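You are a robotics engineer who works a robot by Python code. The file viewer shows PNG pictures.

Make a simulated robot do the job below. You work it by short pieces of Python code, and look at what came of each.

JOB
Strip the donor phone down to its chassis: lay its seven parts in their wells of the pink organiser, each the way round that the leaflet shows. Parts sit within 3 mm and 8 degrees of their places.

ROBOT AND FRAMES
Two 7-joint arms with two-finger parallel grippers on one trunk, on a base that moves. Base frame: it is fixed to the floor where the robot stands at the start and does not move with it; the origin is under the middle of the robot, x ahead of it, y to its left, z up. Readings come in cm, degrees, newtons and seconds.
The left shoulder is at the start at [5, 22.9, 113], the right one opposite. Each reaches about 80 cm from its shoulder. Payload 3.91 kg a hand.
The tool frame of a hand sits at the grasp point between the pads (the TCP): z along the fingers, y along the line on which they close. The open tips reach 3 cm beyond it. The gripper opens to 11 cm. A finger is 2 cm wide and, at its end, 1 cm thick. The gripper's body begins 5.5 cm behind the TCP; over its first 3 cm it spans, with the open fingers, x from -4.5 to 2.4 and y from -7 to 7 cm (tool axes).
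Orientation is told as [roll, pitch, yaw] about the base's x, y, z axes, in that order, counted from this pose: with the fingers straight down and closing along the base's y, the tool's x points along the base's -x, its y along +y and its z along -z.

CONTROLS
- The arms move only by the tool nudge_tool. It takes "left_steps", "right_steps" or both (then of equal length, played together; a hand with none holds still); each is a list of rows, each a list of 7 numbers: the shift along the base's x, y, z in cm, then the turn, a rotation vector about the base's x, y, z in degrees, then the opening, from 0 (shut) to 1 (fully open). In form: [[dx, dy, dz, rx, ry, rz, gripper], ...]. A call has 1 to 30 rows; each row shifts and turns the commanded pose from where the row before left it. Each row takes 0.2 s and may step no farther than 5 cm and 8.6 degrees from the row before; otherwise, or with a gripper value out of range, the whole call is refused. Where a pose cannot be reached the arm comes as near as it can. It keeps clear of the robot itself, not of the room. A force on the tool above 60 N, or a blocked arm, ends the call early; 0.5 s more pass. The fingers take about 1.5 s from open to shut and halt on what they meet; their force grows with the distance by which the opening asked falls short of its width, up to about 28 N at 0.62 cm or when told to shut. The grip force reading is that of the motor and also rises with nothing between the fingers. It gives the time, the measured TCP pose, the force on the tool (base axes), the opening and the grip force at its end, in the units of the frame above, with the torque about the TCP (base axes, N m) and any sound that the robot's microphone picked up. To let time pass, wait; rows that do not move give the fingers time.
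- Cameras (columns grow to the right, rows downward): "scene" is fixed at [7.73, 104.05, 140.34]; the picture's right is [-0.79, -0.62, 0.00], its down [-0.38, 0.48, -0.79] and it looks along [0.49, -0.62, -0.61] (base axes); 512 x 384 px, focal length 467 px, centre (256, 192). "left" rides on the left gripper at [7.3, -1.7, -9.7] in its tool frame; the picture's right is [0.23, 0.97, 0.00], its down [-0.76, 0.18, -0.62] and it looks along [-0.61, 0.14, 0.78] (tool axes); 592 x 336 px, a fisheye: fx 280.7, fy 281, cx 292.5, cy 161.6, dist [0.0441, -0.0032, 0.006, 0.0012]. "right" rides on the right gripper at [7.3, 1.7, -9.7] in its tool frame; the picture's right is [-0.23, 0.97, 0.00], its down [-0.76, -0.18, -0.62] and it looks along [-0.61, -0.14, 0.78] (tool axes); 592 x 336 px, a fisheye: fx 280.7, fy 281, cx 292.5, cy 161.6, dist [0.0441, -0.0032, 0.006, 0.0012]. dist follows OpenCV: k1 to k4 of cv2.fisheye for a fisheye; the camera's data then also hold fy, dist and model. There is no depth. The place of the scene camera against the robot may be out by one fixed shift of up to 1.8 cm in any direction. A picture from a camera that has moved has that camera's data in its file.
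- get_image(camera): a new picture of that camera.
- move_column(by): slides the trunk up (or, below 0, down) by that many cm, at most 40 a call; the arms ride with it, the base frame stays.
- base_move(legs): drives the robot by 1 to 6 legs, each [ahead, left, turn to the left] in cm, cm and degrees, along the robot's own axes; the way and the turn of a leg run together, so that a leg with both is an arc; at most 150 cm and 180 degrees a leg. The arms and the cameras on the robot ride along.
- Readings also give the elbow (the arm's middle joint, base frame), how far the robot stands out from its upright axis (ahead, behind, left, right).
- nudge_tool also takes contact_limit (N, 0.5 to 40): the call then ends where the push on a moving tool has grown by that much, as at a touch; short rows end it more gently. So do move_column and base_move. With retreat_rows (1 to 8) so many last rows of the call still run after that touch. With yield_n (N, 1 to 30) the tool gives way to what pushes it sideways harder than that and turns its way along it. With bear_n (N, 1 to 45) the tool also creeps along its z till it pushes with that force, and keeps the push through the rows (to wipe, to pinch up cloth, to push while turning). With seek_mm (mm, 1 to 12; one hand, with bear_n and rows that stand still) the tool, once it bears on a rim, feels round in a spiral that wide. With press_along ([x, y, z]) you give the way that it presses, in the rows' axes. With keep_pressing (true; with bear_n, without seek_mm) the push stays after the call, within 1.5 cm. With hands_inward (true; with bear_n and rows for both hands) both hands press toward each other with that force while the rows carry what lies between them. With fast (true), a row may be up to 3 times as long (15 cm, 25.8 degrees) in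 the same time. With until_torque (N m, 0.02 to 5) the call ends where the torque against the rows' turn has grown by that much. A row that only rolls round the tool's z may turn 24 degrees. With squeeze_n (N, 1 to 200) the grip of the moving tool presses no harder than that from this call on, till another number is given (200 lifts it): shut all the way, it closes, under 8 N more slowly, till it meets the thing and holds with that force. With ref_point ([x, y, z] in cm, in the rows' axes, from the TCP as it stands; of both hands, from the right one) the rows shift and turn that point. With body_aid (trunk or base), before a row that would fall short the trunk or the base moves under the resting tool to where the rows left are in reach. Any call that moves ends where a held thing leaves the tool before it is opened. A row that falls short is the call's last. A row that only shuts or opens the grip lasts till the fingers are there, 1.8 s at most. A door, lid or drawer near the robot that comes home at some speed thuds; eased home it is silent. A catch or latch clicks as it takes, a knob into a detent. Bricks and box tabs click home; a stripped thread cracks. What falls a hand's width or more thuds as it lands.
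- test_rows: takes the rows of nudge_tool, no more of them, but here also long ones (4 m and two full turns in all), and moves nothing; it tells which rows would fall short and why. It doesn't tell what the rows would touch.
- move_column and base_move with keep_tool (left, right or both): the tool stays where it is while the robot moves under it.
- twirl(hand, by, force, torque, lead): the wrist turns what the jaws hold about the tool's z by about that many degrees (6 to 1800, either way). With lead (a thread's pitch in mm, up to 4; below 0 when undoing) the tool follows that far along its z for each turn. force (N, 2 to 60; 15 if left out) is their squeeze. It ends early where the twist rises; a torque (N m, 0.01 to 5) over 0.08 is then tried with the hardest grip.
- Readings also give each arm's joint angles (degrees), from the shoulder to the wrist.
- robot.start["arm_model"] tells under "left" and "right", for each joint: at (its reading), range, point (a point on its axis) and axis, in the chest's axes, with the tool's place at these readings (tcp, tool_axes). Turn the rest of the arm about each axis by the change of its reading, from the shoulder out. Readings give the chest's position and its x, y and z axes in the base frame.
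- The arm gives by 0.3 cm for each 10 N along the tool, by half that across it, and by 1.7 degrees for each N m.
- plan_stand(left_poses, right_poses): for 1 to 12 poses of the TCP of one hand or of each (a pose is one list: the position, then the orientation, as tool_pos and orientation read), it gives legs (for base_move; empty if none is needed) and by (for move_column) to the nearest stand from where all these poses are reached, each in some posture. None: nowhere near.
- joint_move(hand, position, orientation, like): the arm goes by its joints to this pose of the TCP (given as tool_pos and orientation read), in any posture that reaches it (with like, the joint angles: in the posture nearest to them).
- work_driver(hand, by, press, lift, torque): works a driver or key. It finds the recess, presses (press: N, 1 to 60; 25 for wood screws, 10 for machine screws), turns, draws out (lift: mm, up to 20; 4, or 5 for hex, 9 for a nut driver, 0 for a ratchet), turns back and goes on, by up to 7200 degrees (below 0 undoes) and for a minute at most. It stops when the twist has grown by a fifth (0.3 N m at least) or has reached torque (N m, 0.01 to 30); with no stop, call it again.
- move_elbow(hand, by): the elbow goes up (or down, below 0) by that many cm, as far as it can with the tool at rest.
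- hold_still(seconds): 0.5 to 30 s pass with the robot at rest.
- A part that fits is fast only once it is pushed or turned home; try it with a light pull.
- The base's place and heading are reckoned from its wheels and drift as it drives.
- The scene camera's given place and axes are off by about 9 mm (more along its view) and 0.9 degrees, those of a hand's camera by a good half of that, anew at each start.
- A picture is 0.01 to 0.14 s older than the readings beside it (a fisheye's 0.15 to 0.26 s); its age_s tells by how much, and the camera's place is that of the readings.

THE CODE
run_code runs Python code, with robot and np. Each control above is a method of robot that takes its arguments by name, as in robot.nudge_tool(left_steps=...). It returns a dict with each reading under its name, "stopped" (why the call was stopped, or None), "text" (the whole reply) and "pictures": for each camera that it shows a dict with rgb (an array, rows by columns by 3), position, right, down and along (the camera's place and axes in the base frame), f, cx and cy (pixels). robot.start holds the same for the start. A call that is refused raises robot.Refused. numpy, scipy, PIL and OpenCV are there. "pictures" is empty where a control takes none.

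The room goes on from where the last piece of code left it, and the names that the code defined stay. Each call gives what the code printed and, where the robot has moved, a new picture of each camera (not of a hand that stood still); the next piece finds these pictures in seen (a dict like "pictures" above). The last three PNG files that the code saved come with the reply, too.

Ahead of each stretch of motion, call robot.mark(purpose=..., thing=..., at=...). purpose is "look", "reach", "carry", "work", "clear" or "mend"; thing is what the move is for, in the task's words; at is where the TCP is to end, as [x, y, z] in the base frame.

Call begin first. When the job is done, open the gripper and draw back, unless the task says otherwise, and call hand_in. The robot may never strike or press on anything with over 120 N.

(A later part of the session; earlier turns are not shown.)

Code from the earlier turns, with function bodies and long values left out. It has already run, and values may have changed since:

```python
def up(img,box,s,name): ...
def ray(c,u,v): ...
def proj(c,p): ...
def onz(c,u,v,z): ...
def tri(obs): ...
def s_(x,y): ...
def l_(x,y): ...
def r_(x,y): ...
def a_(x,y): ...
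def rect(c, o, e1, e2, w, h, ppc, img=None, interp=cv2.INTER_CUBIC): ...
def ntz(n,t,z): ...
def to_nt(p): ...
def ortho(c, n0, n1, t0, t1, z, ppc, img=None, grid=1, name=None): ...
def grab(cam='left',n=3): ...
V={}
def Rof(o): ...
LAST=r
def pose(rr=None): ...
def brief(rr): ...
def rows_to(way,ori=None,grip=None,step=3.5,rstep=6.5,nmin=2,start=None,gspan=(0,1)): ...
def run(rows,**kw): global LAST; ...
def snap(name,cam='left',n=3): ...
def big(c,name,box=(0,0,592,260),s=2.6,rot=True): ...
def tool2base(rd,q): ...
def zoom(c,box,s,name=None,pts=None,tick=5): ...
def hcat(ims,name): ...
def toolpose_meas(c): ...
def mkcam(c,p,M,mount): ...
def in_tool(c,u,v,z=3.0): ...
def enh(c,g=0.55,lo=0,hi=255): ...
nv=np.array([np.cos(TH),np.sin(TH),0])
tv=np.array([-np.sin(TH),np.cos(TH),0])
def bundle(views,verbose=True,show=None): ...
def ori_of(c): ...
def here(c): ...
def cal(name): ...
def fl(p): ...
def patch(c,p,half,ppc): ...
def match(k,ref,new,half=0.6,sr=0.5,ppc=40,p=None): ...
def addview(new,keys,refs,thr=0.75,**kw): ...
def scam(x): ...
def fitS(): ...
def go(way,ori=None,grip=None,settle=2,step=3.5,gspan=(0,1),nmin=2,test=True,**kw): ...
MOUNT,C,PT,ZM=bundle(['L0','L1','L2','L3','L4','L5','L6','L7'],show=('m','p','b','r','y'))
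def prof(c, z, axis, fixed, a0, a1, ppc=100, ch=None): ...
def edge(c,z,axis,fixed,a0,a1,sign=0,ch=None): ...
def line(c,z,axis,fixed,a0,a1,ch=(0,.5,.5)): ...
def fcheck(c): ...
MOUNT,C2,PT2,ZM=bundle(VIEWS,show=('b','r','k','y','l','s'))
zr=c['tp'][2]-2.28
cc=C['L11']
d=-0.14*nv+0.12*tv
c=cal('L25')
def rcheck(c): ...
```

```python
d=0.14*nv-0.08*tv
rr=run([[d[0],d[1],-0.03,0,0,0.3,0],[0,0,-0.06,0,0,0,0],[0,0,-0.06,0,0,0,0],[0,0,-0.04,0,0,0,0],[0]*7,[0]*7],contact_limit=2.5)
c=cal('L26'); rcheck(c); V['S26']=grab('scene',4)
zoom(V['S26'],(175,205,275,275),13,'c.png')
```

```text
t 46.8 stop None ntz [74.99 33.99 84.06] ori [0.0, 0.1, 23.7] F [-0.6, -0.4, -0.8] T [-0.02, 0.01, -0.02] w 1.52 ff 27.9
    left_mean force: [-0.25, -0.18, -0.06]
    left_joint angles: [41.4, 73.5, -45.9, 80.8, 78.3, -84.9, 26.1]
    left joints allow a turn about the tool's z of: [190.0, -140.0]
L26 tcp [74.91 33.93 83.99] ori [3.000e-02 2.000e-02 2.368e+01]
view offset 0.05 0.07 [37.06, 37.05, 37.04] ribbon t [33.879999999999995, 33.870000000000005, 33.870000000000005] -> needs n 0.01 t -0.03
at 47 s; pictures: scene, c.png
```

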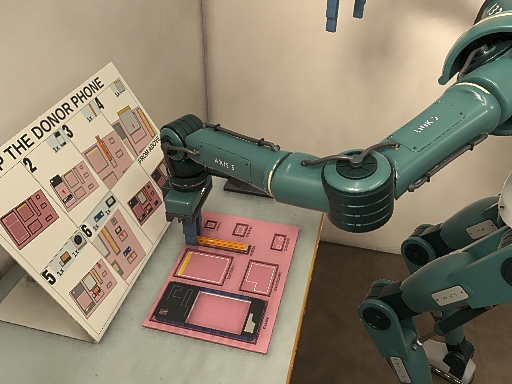

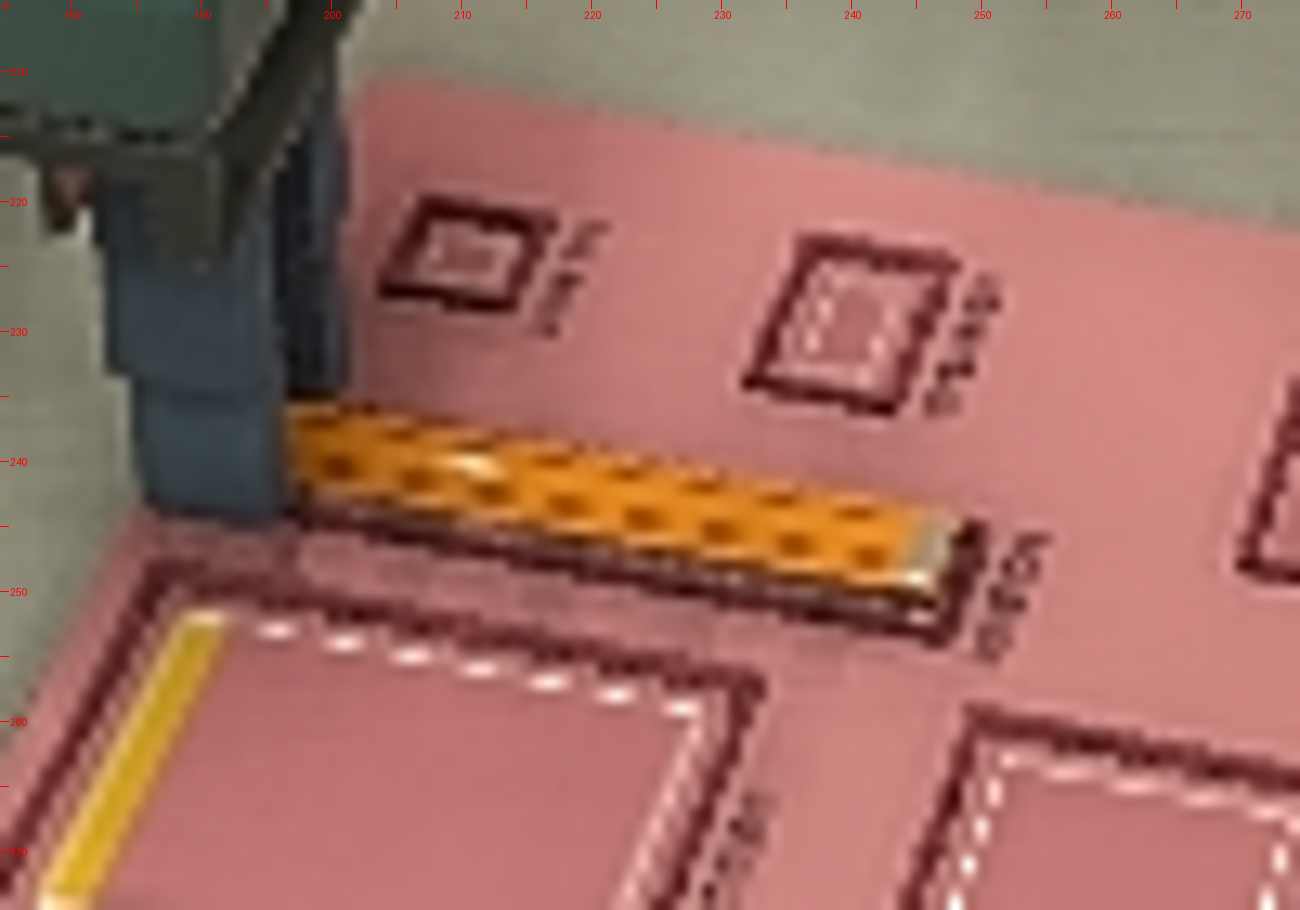

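```python
robot.mark(purpose='clear',thing='the ribbon',at=fl(ntz(74.9,33.85,84.0)))
rr=run([[0,0,0,0,0,0,0.21],[0,0,0,0,0,0,0.21]])
c=cal('L27'); V['S27']=grab('scene',4)
zoom(V['S27'],(175,205,275,275),13,'c.png')
ortho(c,67,78,28,40,ZM+0.35,90,None,1,'a.png')
```

```text
t 47.6 stop None ntz [74.99 34.   84.06] ori [0.0, 0.1, 23.7] F [0.4, -0.1, 0.5] T [0.01, -0.01, 0.01] w 2.33 ff 0.0
    left_mean force: [0.12, 0.08, -0.15]
    left_joint angles: [41.4, 73.5, -45.9, 80.8, 78.3, -84.9, 26.1]
    left joints allow a turn about the tool's z of: [190.0, -140.0]
L27 tcp [74.91 33.93 83.99] ori [3.000e-02 2.000e-02 2.368e+01]
at 48 s; pictures: scene, left, c.png, a.png
```

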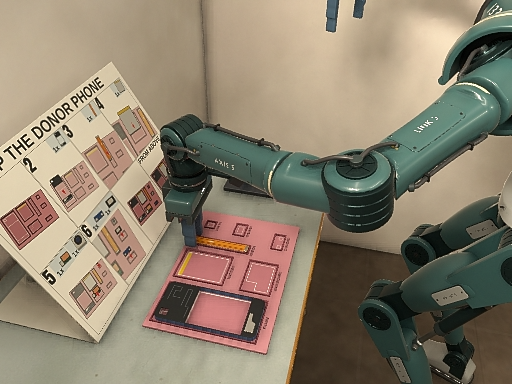

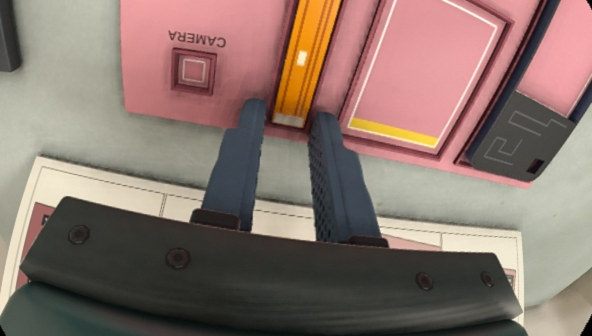

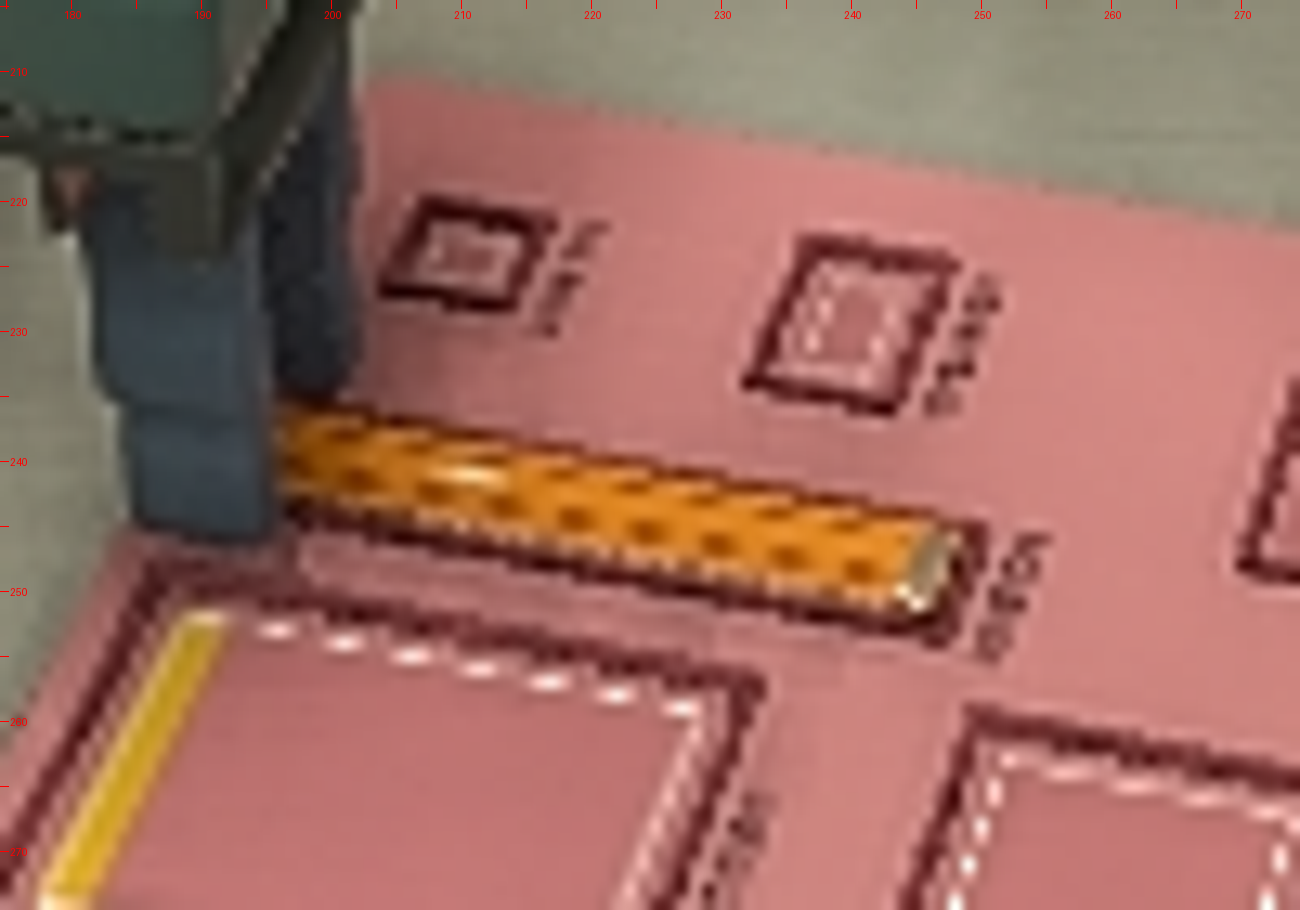

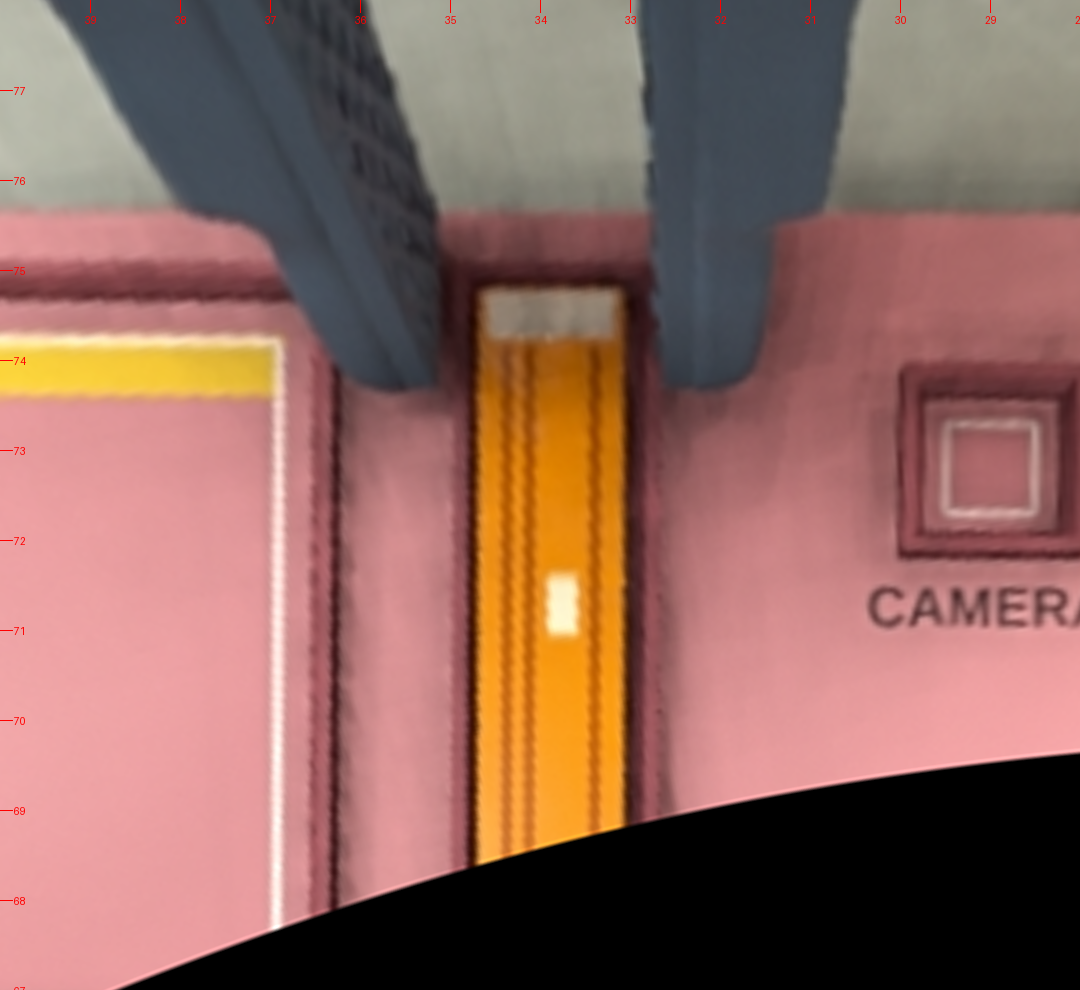

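```python
CMD=[ntz(74.88,33.86,84.0),Rof([0,0,23.62])]
robot.mark(purpose='reach',thing='the battery',at=fl(ntz(63.68,11.8,86.85)))
go([(74.4,33.0,86.6),(68,20.5,89.6),(64.0,12.6,88.9),(63.68,11.8,87.85)],[0,0,23.1],0.59,step=3.5,gspan=(0.15,0.7),settle=3)
c=cal('L28')
ortho(c,56,73,6,18,84.65,75,None,1,'a.png')
zoom(enh(c,.8),(195,0,420,200),6,'b.png',tick=10)
```

```text
t 50.5 stop None ntz [63.79 11.86 87.68] ori [0.2, 0.1, 23.4] F [-0.5, 0.0, -0.3] T [-0.01, 0.0, 0.0] w 6.46 ff 0.0
    left_mean force: [-0.26, 0.05, 0.1]
    left_joint angles: [48.4, 57.1, -50.4, 112.9, 71.5, -100.7, 69.6]
    left joints allow a turn about the tool's z of: [240.0, -110.0]
L28 tcp [63.72 11.82 87.73] ori [ 0.15  0.11 23.39]
at 51 s; pictures: scene, left, a.png, b.png
```

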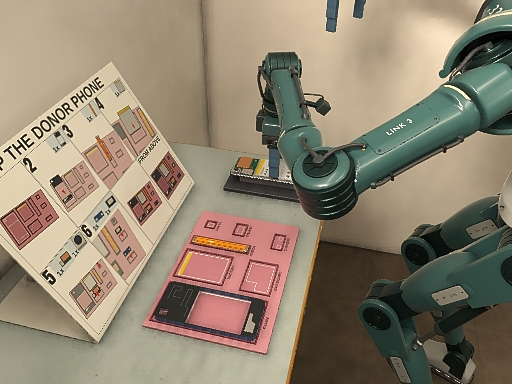

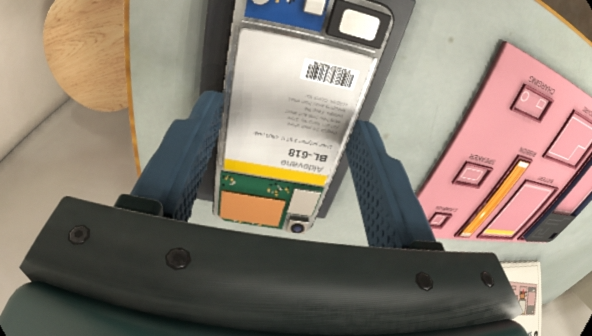

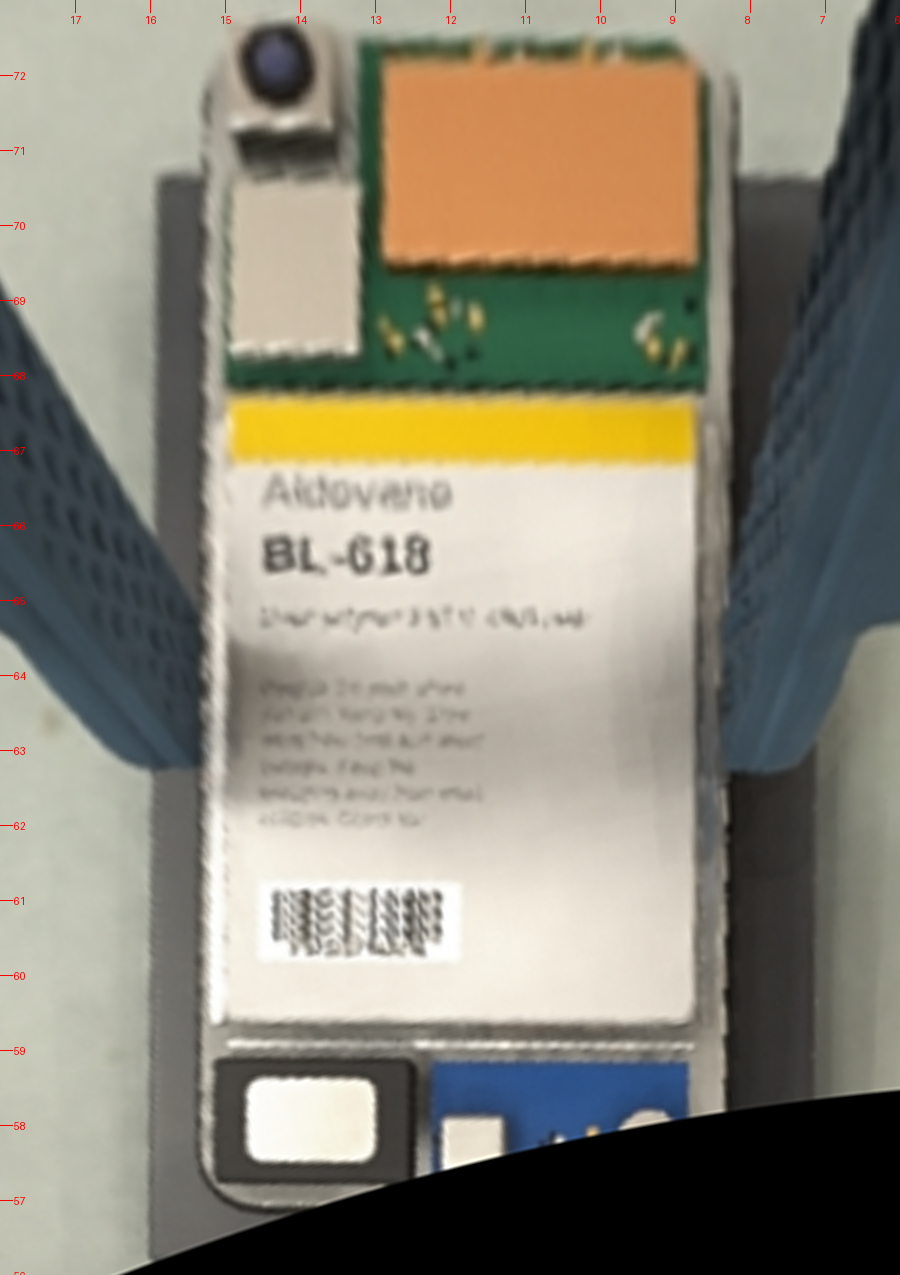

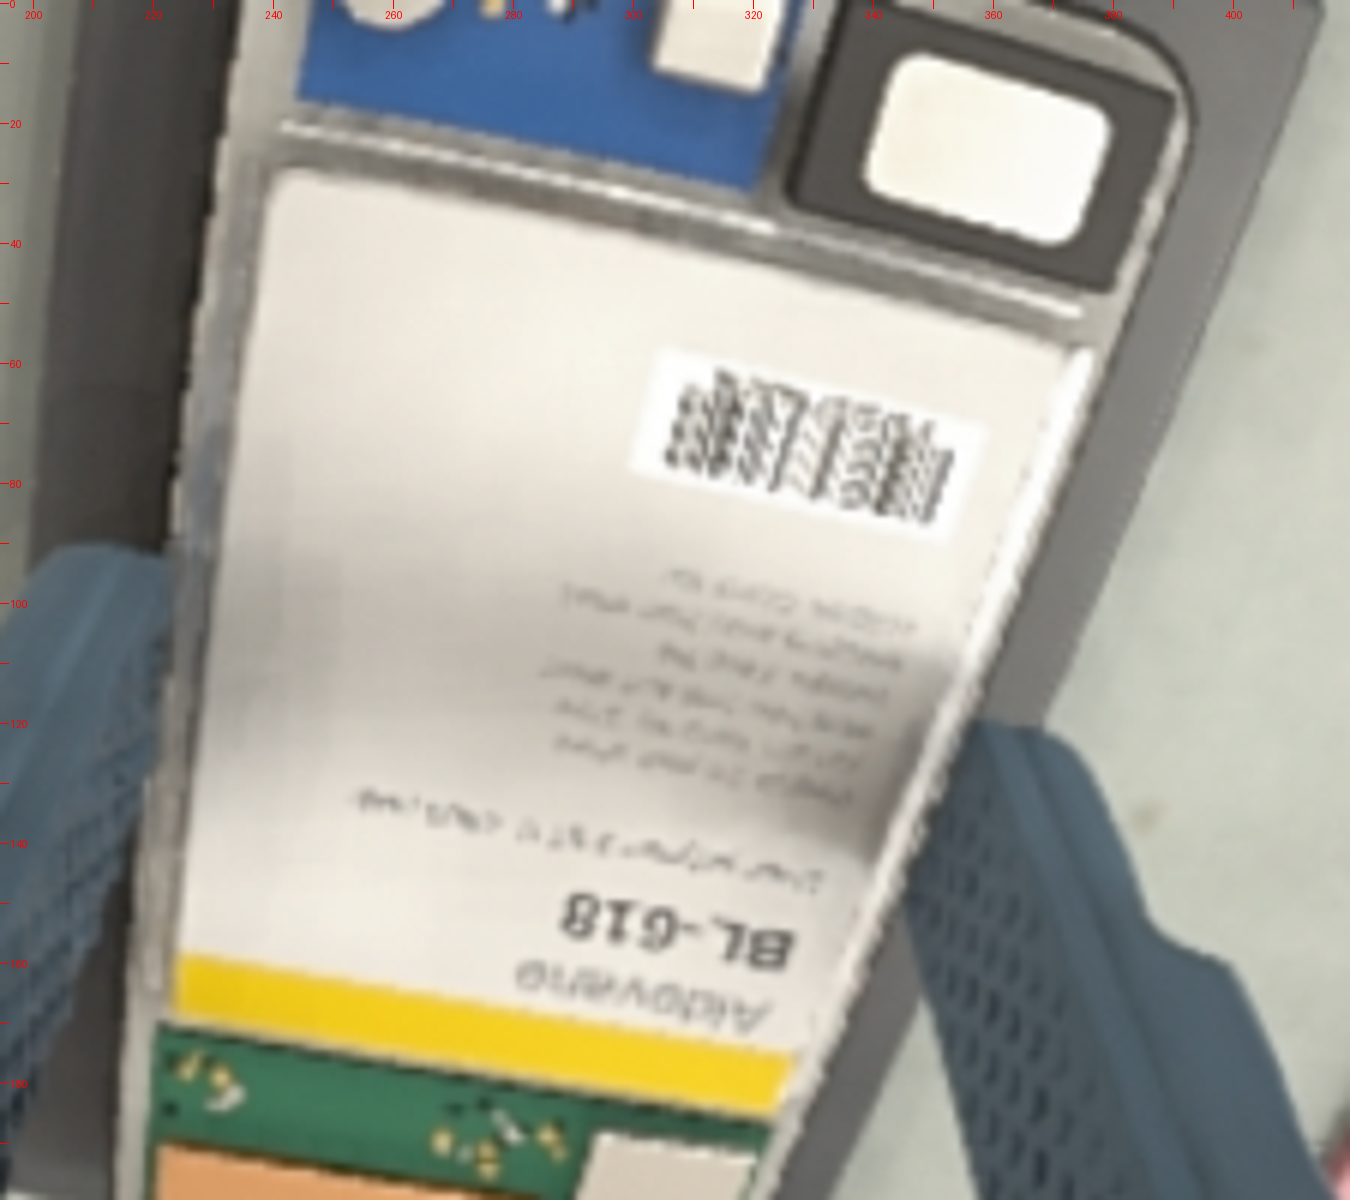

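```python
d=0.03*tv; g=0.59
rr=run([[d[0],d[1],-0.35,0,0,0,g],[0,0,-0.2,0,0,0,g]]+[[0,0,-0.1,0,0,0,g]]*6+[[0,0,0,0,0,0,g]],contact_limit=2.5)
c=cal('L29')
ortho(c,56,73,6,18,84.65,75,None,1,'a.png')
```

```text
t 52.9 stop stopped in row 9 (left hand): the force on the tool changed by as much as was asked; the commanded pose now lies on the row's line, as far along as the tool got ntz [63.67 11.8  86.76] ori [0.1, 0.1, 23.0] F [0.6, -0.2, -0.6] T [0.02, 0.01, 0.01] w 6.46 ff 0.1
    left_joint angles: [47.4, 57.1, -50.9, 112.7, 70.5, -99.5, 68.9]
    left joints allow a turn about the tool's z of: [240.0, -110.0]
    stopped in row 9 (left hand): the force on the tool changed by as much as was asked; the commanded pose now lies on the row's line, as far along as the tool got
L29 tcp [63.63 11.76 86.83] ori [ 0.06  0.11 23.04]
at 53 s; pictures: scene, left, a.png
```

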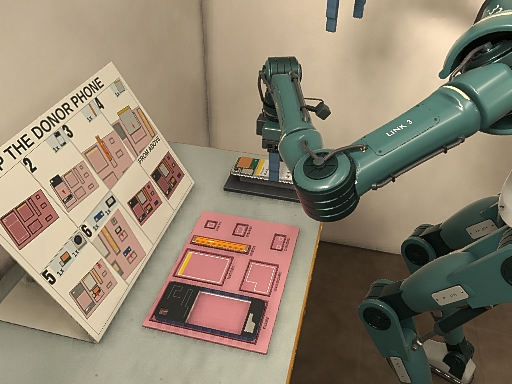

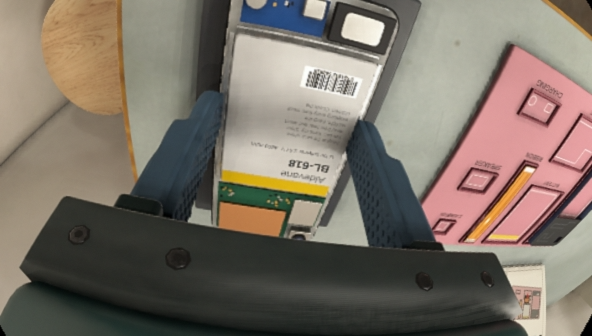

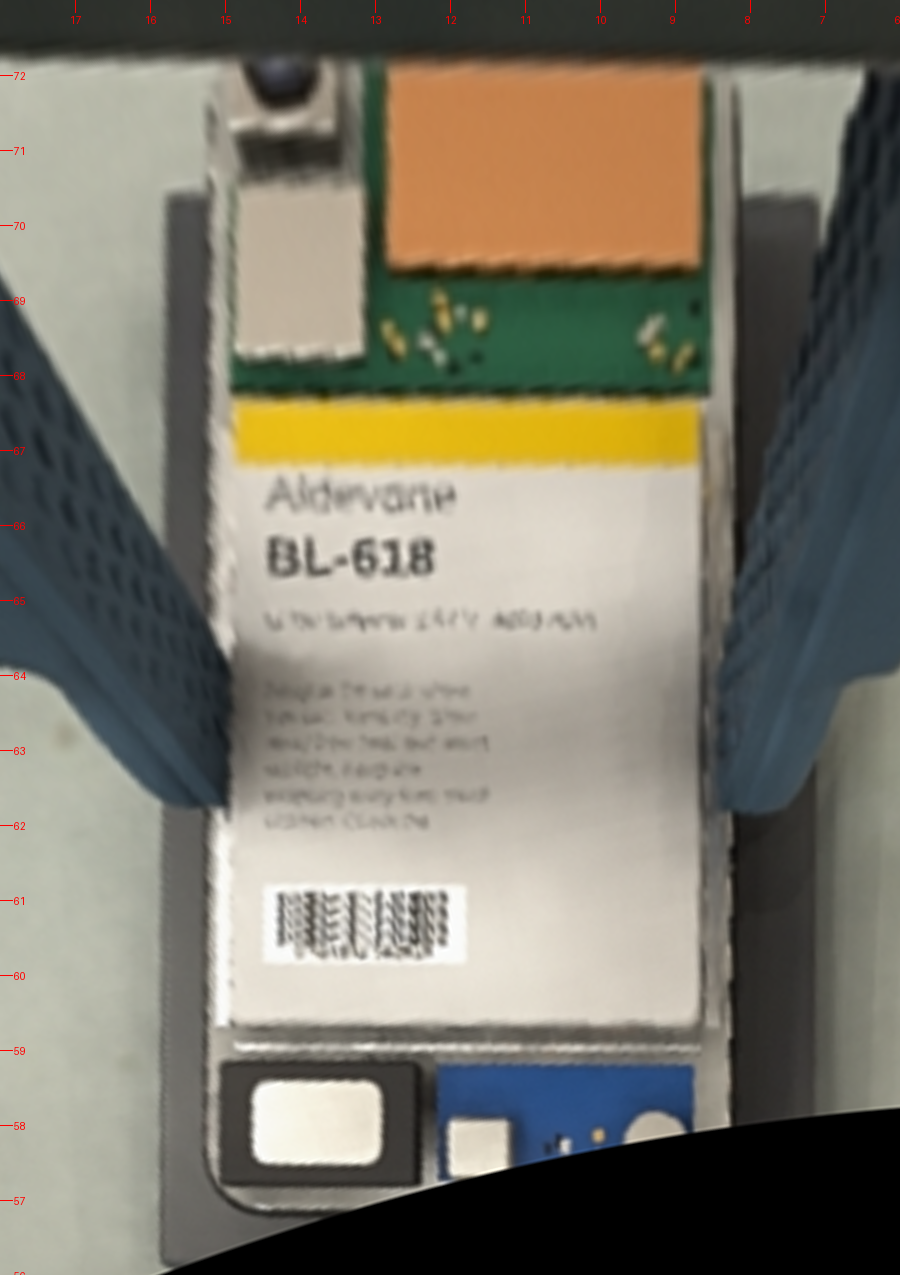

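```python
d=0.04*tv
run([[d[0],d[1],0.06,0,0,0,0.59],[0]*7,[0]*7,[0]*7],squeeze_n=24)
c=cal('L30')
robot.mark(purpose='carry',thing='the battery',at=fl(ntz(63.65,11.8,88.8)))
if 5.9<LAST['left_grip_width']<6.25:
    run([[0,0,0.2,0,0,0,0],[0,0,0.3,0,0,0,0],[0,0,0.4,0,0,0,0],[0,0,0.5,0,0,0,0],[0,0,0.5,0,0,0,0],[0]*7,[0]*7],contact_limit=22)
c=cal('L31'); V['S31']=grab('scene',4)
hcat([ortho(C['L30'],57,71,7,17,84.65,70,None,1),ortho(c,57,71,7,17,84.65+c['tp'][2]-C['L30']['tp'][2],70,None,1)],'b.png')
zoom(V['S31'],(218,136,322,206),12,'c.png')
```

```text
t 54.0 stop None ntz [63.63 11.95 86.7 ] ori [0.1, 0.1, 23.0] F [0.6, -0.6, 0.2] T [-0.01, 0.02, 0.03] w 6.22 ff 21.7
    left_mean force: [0.09, 0.32, 0.21]
    left_joint angles: [47.3, 57.3, -50.9, 112.8, 70.6, -99.5, 68.9]
    left joints allow a turn about the tool's z of: [240.0, -110.0]
    heard: pop
L30 tcp [63.6  11.93 86.71] ori [ 0.06  0.15 22.97]
t 55.6 stop None ntz [63.64 11.75 88.78] ori [0.1, 0.1, 23.0] F [-0.4, -0.2, -0.1] T [0.03, 0.01, -0.04] w 6.22 ff 22.1
    left_mean force: [0.03, -0.06, -0.11]
    left_joint angles: [49.3, 57.2, -49.7, 113.5, 72.6, -102.1, 69.5]
    left joints allow a turn about the tool's z of: [240.0, -100.0]
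L31 tcp [63.61 11.7  88.72] ori [ 0.1   0.12 23.03]
at 56 s; pictures: scene, left, b.png, c.png
```

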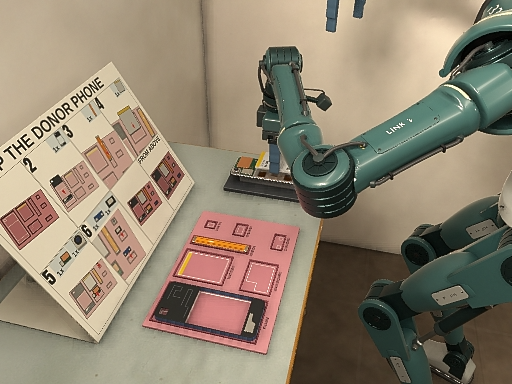

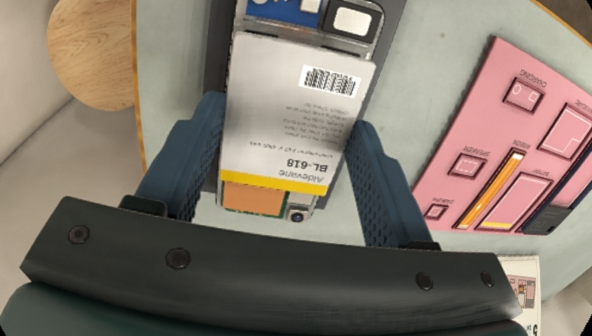

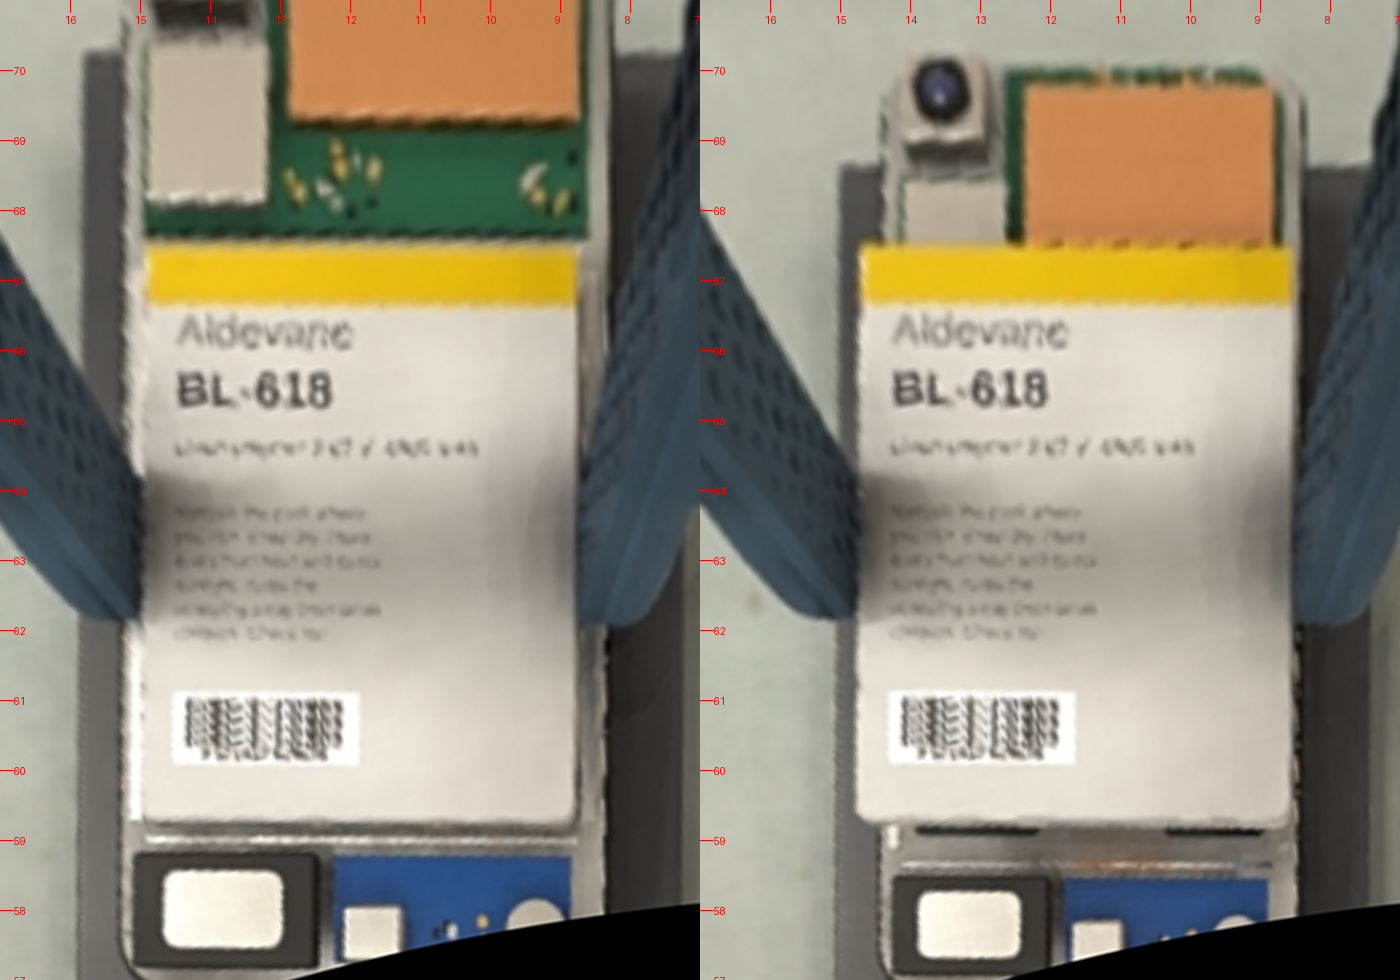

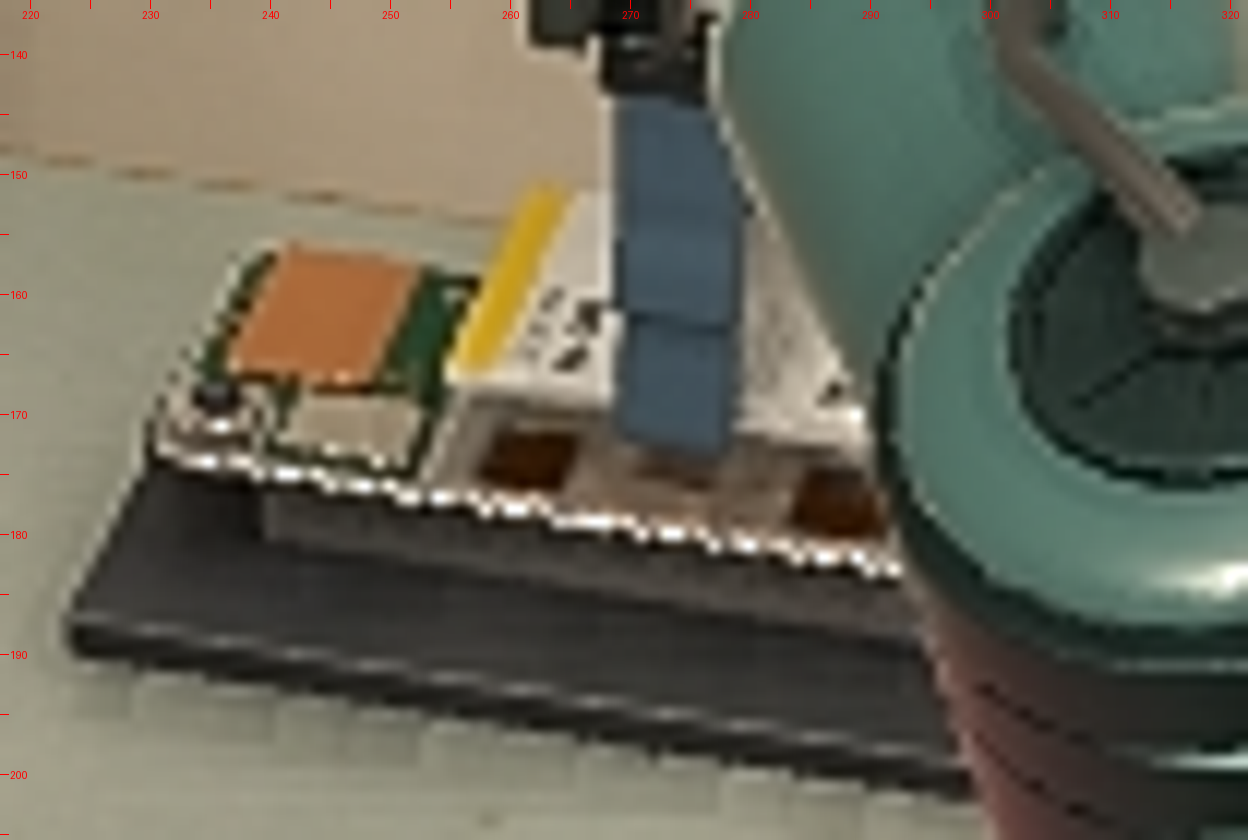

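```python
def batt(c,dz=2.2):
    z=c['tp'][2]-dz; n0,t0,_=to_nt(c['tp'])
    ch=(1,0,-1)
    l=edge(c,z,'t',(n0+3.3,n0+3.8),t0+2.7,t0+3.5,-1,ch=ch); r_=edge(c,z,'t',(n0+3.3,n0+3.8),t0-3.6,t0-2.8,1,ch=ch)
    f=[edge(c,z,'n',(t0+a,t0+a+1),n0+3.6,n0+4.4,-1,ch=ch) for a in(-2.7,1.7)]
    y=[edge(c,z,'n',(t0+a,t0+a+1),n0+2.8,n0+3.5,-1,ch=(0,0,1)) for a in(-2.7,1.7)]
    b=[edge(c,z,'n',(t0+1,t0+2),n0-3.6,n0-3.1,-1),edge(c,z,'n',(t0+1,t0+2),n0-2.7,n0-2.3,1)]
    print('rel: L %.2f R %.2f w %.2f mid %.2f far %.2f %.2f yellow %.2f %.2f bar %.2f %.2f'%(l-t0,r_-t0,l-r_,(l+r_)/2-t0,f[0]-n0,f[1]-n0,y[0]-n0,y[1]-n0,b[0]-n0,b[1]-n0),'hand',round(n0,2),round(t0,2),round(z,2))
for v in ['L29','L30','L31']: batt(C[v])
cc=C['L11']; print('L11',edge(cc,84.65,'n',(12,14),59.1,59.6,1),edge(cc,84.65,'n',(12,14),67.3,67.9,-1,ch=(1,0,-1)),edge(cc,84.65,'n',(12,14),66.5,67.1,-1,ch=(0,0,1)),edge(cc,84.65,'t',(66.9,67.4),14.5,15.2,-1,ch=(1,0,-1)),edge(cc,84.65,'t',(66.9,67.4),8.4,9,1,ch=(1,0,-1)))
```

```text
rel: L 3.11 R -3.07 w 6.18 mid 0.02 far 4.01 4.03 yellow 3.19 3.19 bar -3.40 -2.53 hand 63.63 11.76 84.63
rel: L 3.00 R -3.17 w 6.17 mid -0.08 far 3.98 4.00 yellow 3.16 3.18 bar -3.41 -2.53 hand 63.6 11.93 84.51
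rel: L 3.02 R -3.17 w 6.19 mid -0.07 far 3.96 3.99 yellow 3.16 3.19 bar -3.41 -2.53 hand 63.61 11.7 86.52
L11 59.35 67.62 66.79 14.81 8.66
at 56 s; pictures: none, as the robot has not moved
```

```python
def carry(way,ori,grip,drop=(0.3,0.2,0.15,0.1),step=3.5,settle=2,gspan=(0,1),**kw):
    # flowing path whose last few rows ease straight down onto way[-1]
    end=np.array(way[-1],float); top=end+[0,0,sum(drop)]
    rows=rows_to([ntz(*w) for w in way[:-1]]+[ntz(*top)],ori,grip,step=step,start=tuple(CMD),gspan=gspan)
    g=rows[-1][6]; rows+=[[0,0,-d,0,0,0,g] for d in drop]+[[0,0,0,0,0,0,g]]*settle
    tt=robot.test_rows(left_steps=rows)['text']
    if 'every row is in reach' not in tt: print(tt); return None
    rr=run(rows,**kw)
    if rr['stopped'] is None: CMD[0]=ntz(*end); CMD[1]=Rof(ori)
    else: CMD[0],CMD[1]=pose(rr)
    return rr
CMD=[ntz(63.65,11.80,88.76),Rof([0.05,0.08,23.05])]
robot.mark(purpose='carry',thing='the battery',at=fl(ntz(70.76,39.83,84.03)))
carry([(65,18,89.3),(69.8,35.5,87.6),(70.76,39.83,84.35)],[0,0,23.2],0.0)
c=cal('L32'); V['S32']=grab('scene',4)
batt(c)
ortho(c,62,78,27,48,ZM,65,None,1,'a.png')
zoom(V['S32'],(160,225,260,300),13,'c.png')
```

```text
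t 59.3 stop None ntz [70.92 39.77 84.33] ori [0.1, 0.1, 23.0] F [0.9, 0.6, 0.2] T [-0.02, 0.0, -0.01] w 6.22 ff 22.0
    left_mean force: [-0.07, -0.36, -1.04]
    left_joint angles: [31.9, 86.9, -46.7, 86.4, 88.2, -75.4, 21.2]
    left joints allow a turn about the tool's z of: [190.0, -150.0]
L32 tcp [70.92 39.81 84.32] ori [ 0.11  0.16 23.  ]
rel: L 2.99 R -3.16 w 6.15 mid -0.08 far 3.97 3.99 yellow 3.15 3.18 bar -3.41 -2.53 hand 70.92 39.81 82.12
at 59 s; pictures: scene, left, a.png, c.png
```

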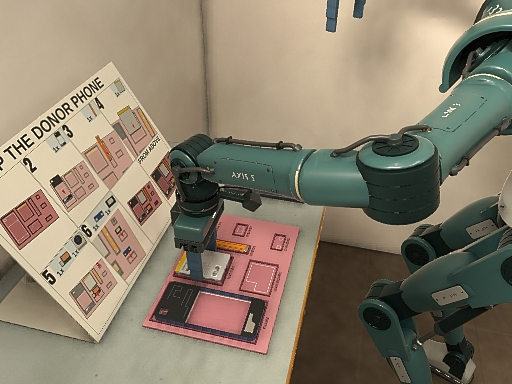

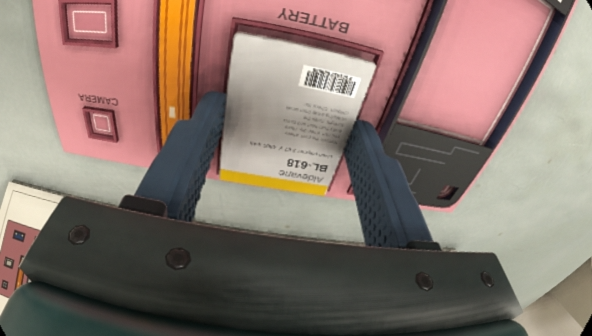

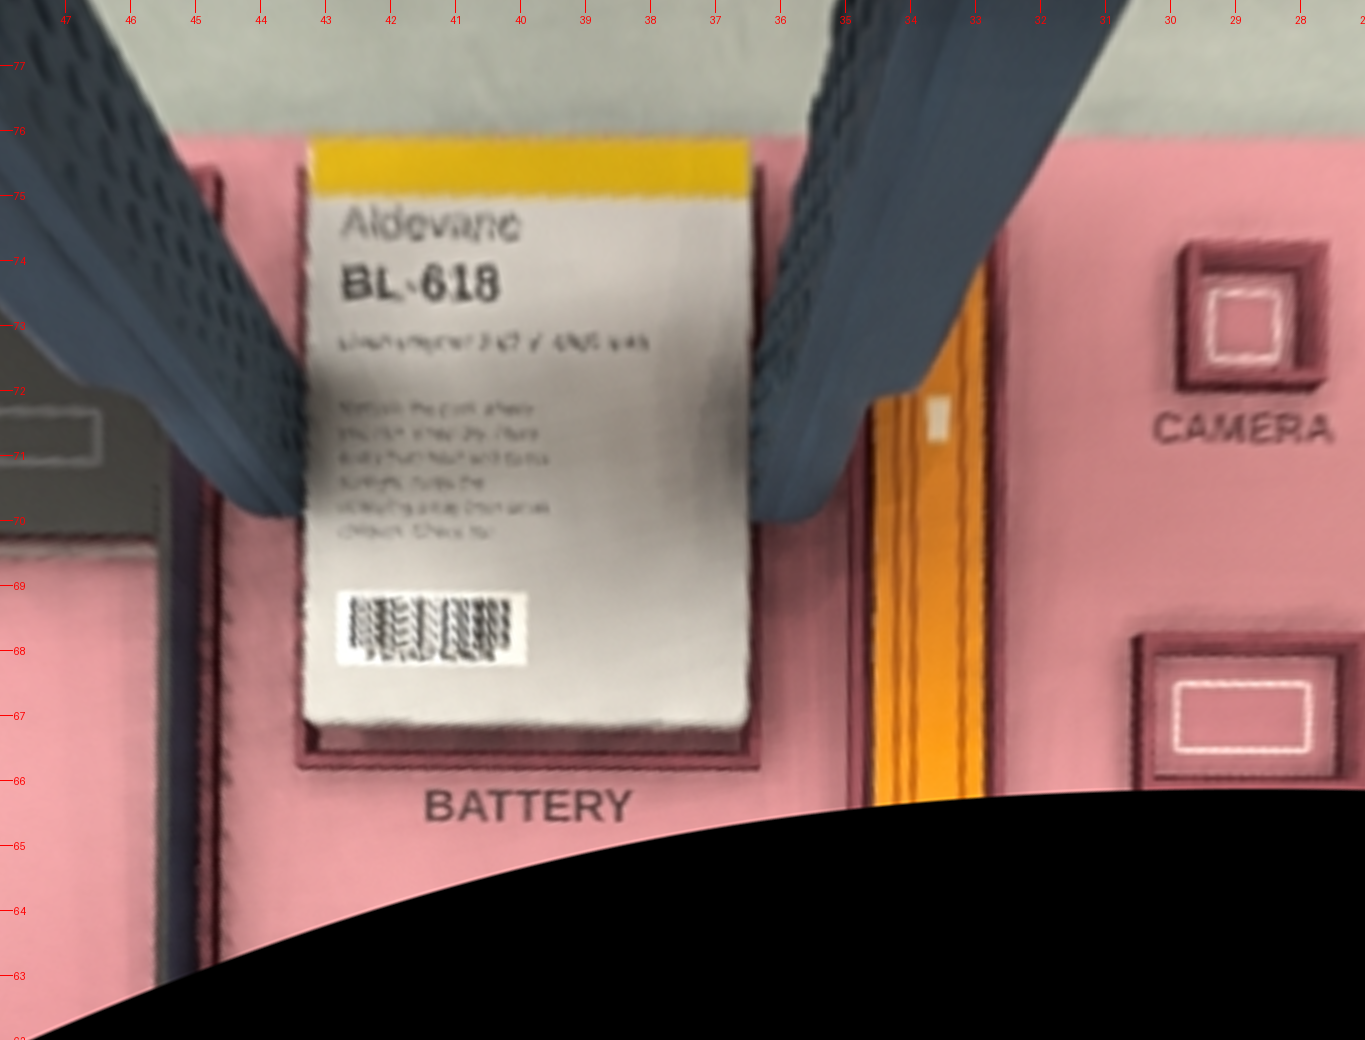

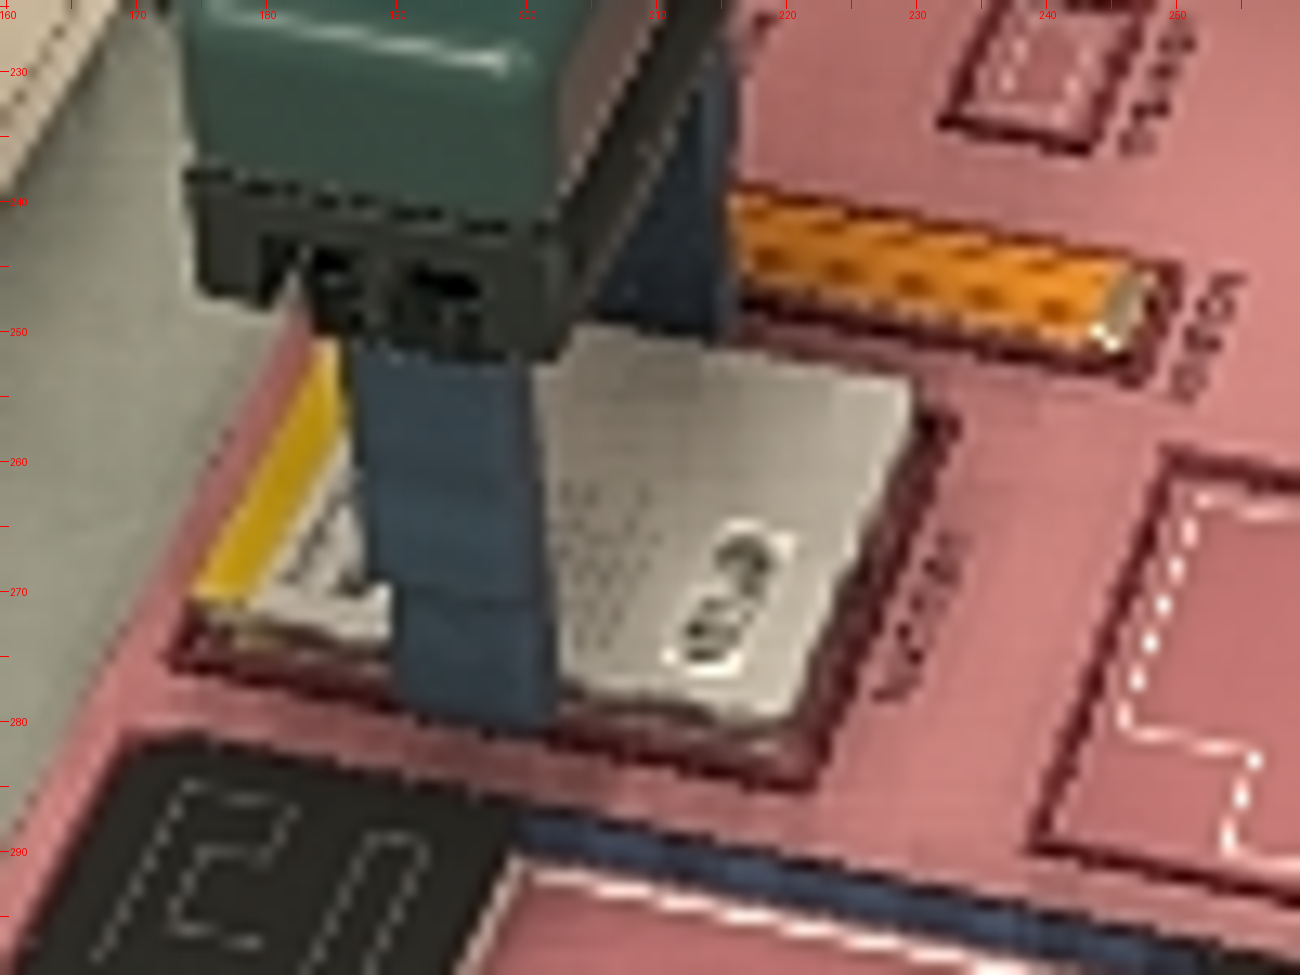

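```python
ZR=ZM+0.27
def bwell(c):
    return dict(L=edge(c,ZR,'t',(66.4,66.6),43.0,43.6,1),R=edge(c,ZR,'t',(66.4,66.6),36.1,36.5,-1),N=[edge(c,ZM,'n',(a,a+1.5),65.95,66.33,-1) for a in (37,41.3)],
      spk=((line(c,ZM,'t',(66.7,67.2),27.6,28.15)+line(c,ZM,'t',(66.7,67.2),29.6,30.15))/2,(line(c,ZM,'n',(28.3,29.5),66.25,66.7)+line(c,ZM,'n',(28.3,29.5),67.2,67.7))/2),
      cam=((line(c,ZM,'t',(72.6,73.2),28.05,28.65)+line(c,ZM,'t',(72.6,73.2),29.1,29.6))/2,(line(c,ZM,'n',(28.6,29.2),72.2,72.7)+line(c,ZM,'n',(28.6,29.2),73.15,73.7))/2))
for v in ['L6','L7','L32']: print(v,bwell(C[v]))
for v in ['L6','L7']: print(v,line(C[v],ZM,'t',(67,67.6),42.3,42.8),line(C[v],ZM,'t',(67,67.6),36.75,37.3),line(C[v],ZM,'n',(37.5,42),66.6,67.1))
```

```text
L6 {'L': 43.39, 'R': 36.29, 'N': [66.06, 66.08], 'spk': (29.02, 66.86), 'cam': (28.835, 72.85)}
L7 {'L': 43.39, 'R': 36.29, 'N': [66.07, 66.09], 'spk': (28.755000000000003, 66.97), 'cam': (28.79, 72.865)}
L32 {'L': 43.2, 'R': 36.32, 'N': [66.13, 66.14], 'spk': (28.884999999999998, 66.96000000000001), 'cam': (28.86, 72.985)}
L6 42.59 37.01 66.79
L7 42.59 37.0 66.8
at 59 s; pictures: none, as the robot has not moved
```

```python
d=-0.04*nv+0.02*tv
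rr=run([[d[0],d[1],-0.15,0,0,0.1,0],[0,0,-0.1,0,0,0,0],[0,0,-0.08,0,0,0,0],[0]*7,[0]*7],contact_limit=2.5)
c=cal('L33'); batt(c); print(bwell(c))
ortho(c,64,78,33,46,ZR,80,None,1,'a.png')
```

```text
t 60.6 stop None ntz [70.77 39.92 83.97] ori [0.1, 0.1, 23.0] F [0.4, -0.4, -0.4] T [-0.01, -0.04, -0.01] w 6.22 ff 22.2
    left_mean force: [-0.18, 0.08, -0.61]
    left_joint angles: [31.8, 86.7, -46.8, 86.2, 88.1, -75.1, 21.2]
    left joints allow a turn about the tool's z of: [190.0, -150.0]
L33 tcp [70.85 39.81 83.95] ori [ 0.12  0.19 22.98]
rel: L 3.00 R -3.17 w 6.17 mid -0.08 far 3.96 3.98 yellow 3.15 3.18 bar -3.41 -2.53 hand 70.85 39.81 81.75
{'L': 43.2, 'R': 36.36, 'N': [66.06, 66.07], 'spk': (28.950000000000003, 66.88499999999999), 'cam': (28.925, 72.875)}
at 61 s; pictures: scene, a.png
```

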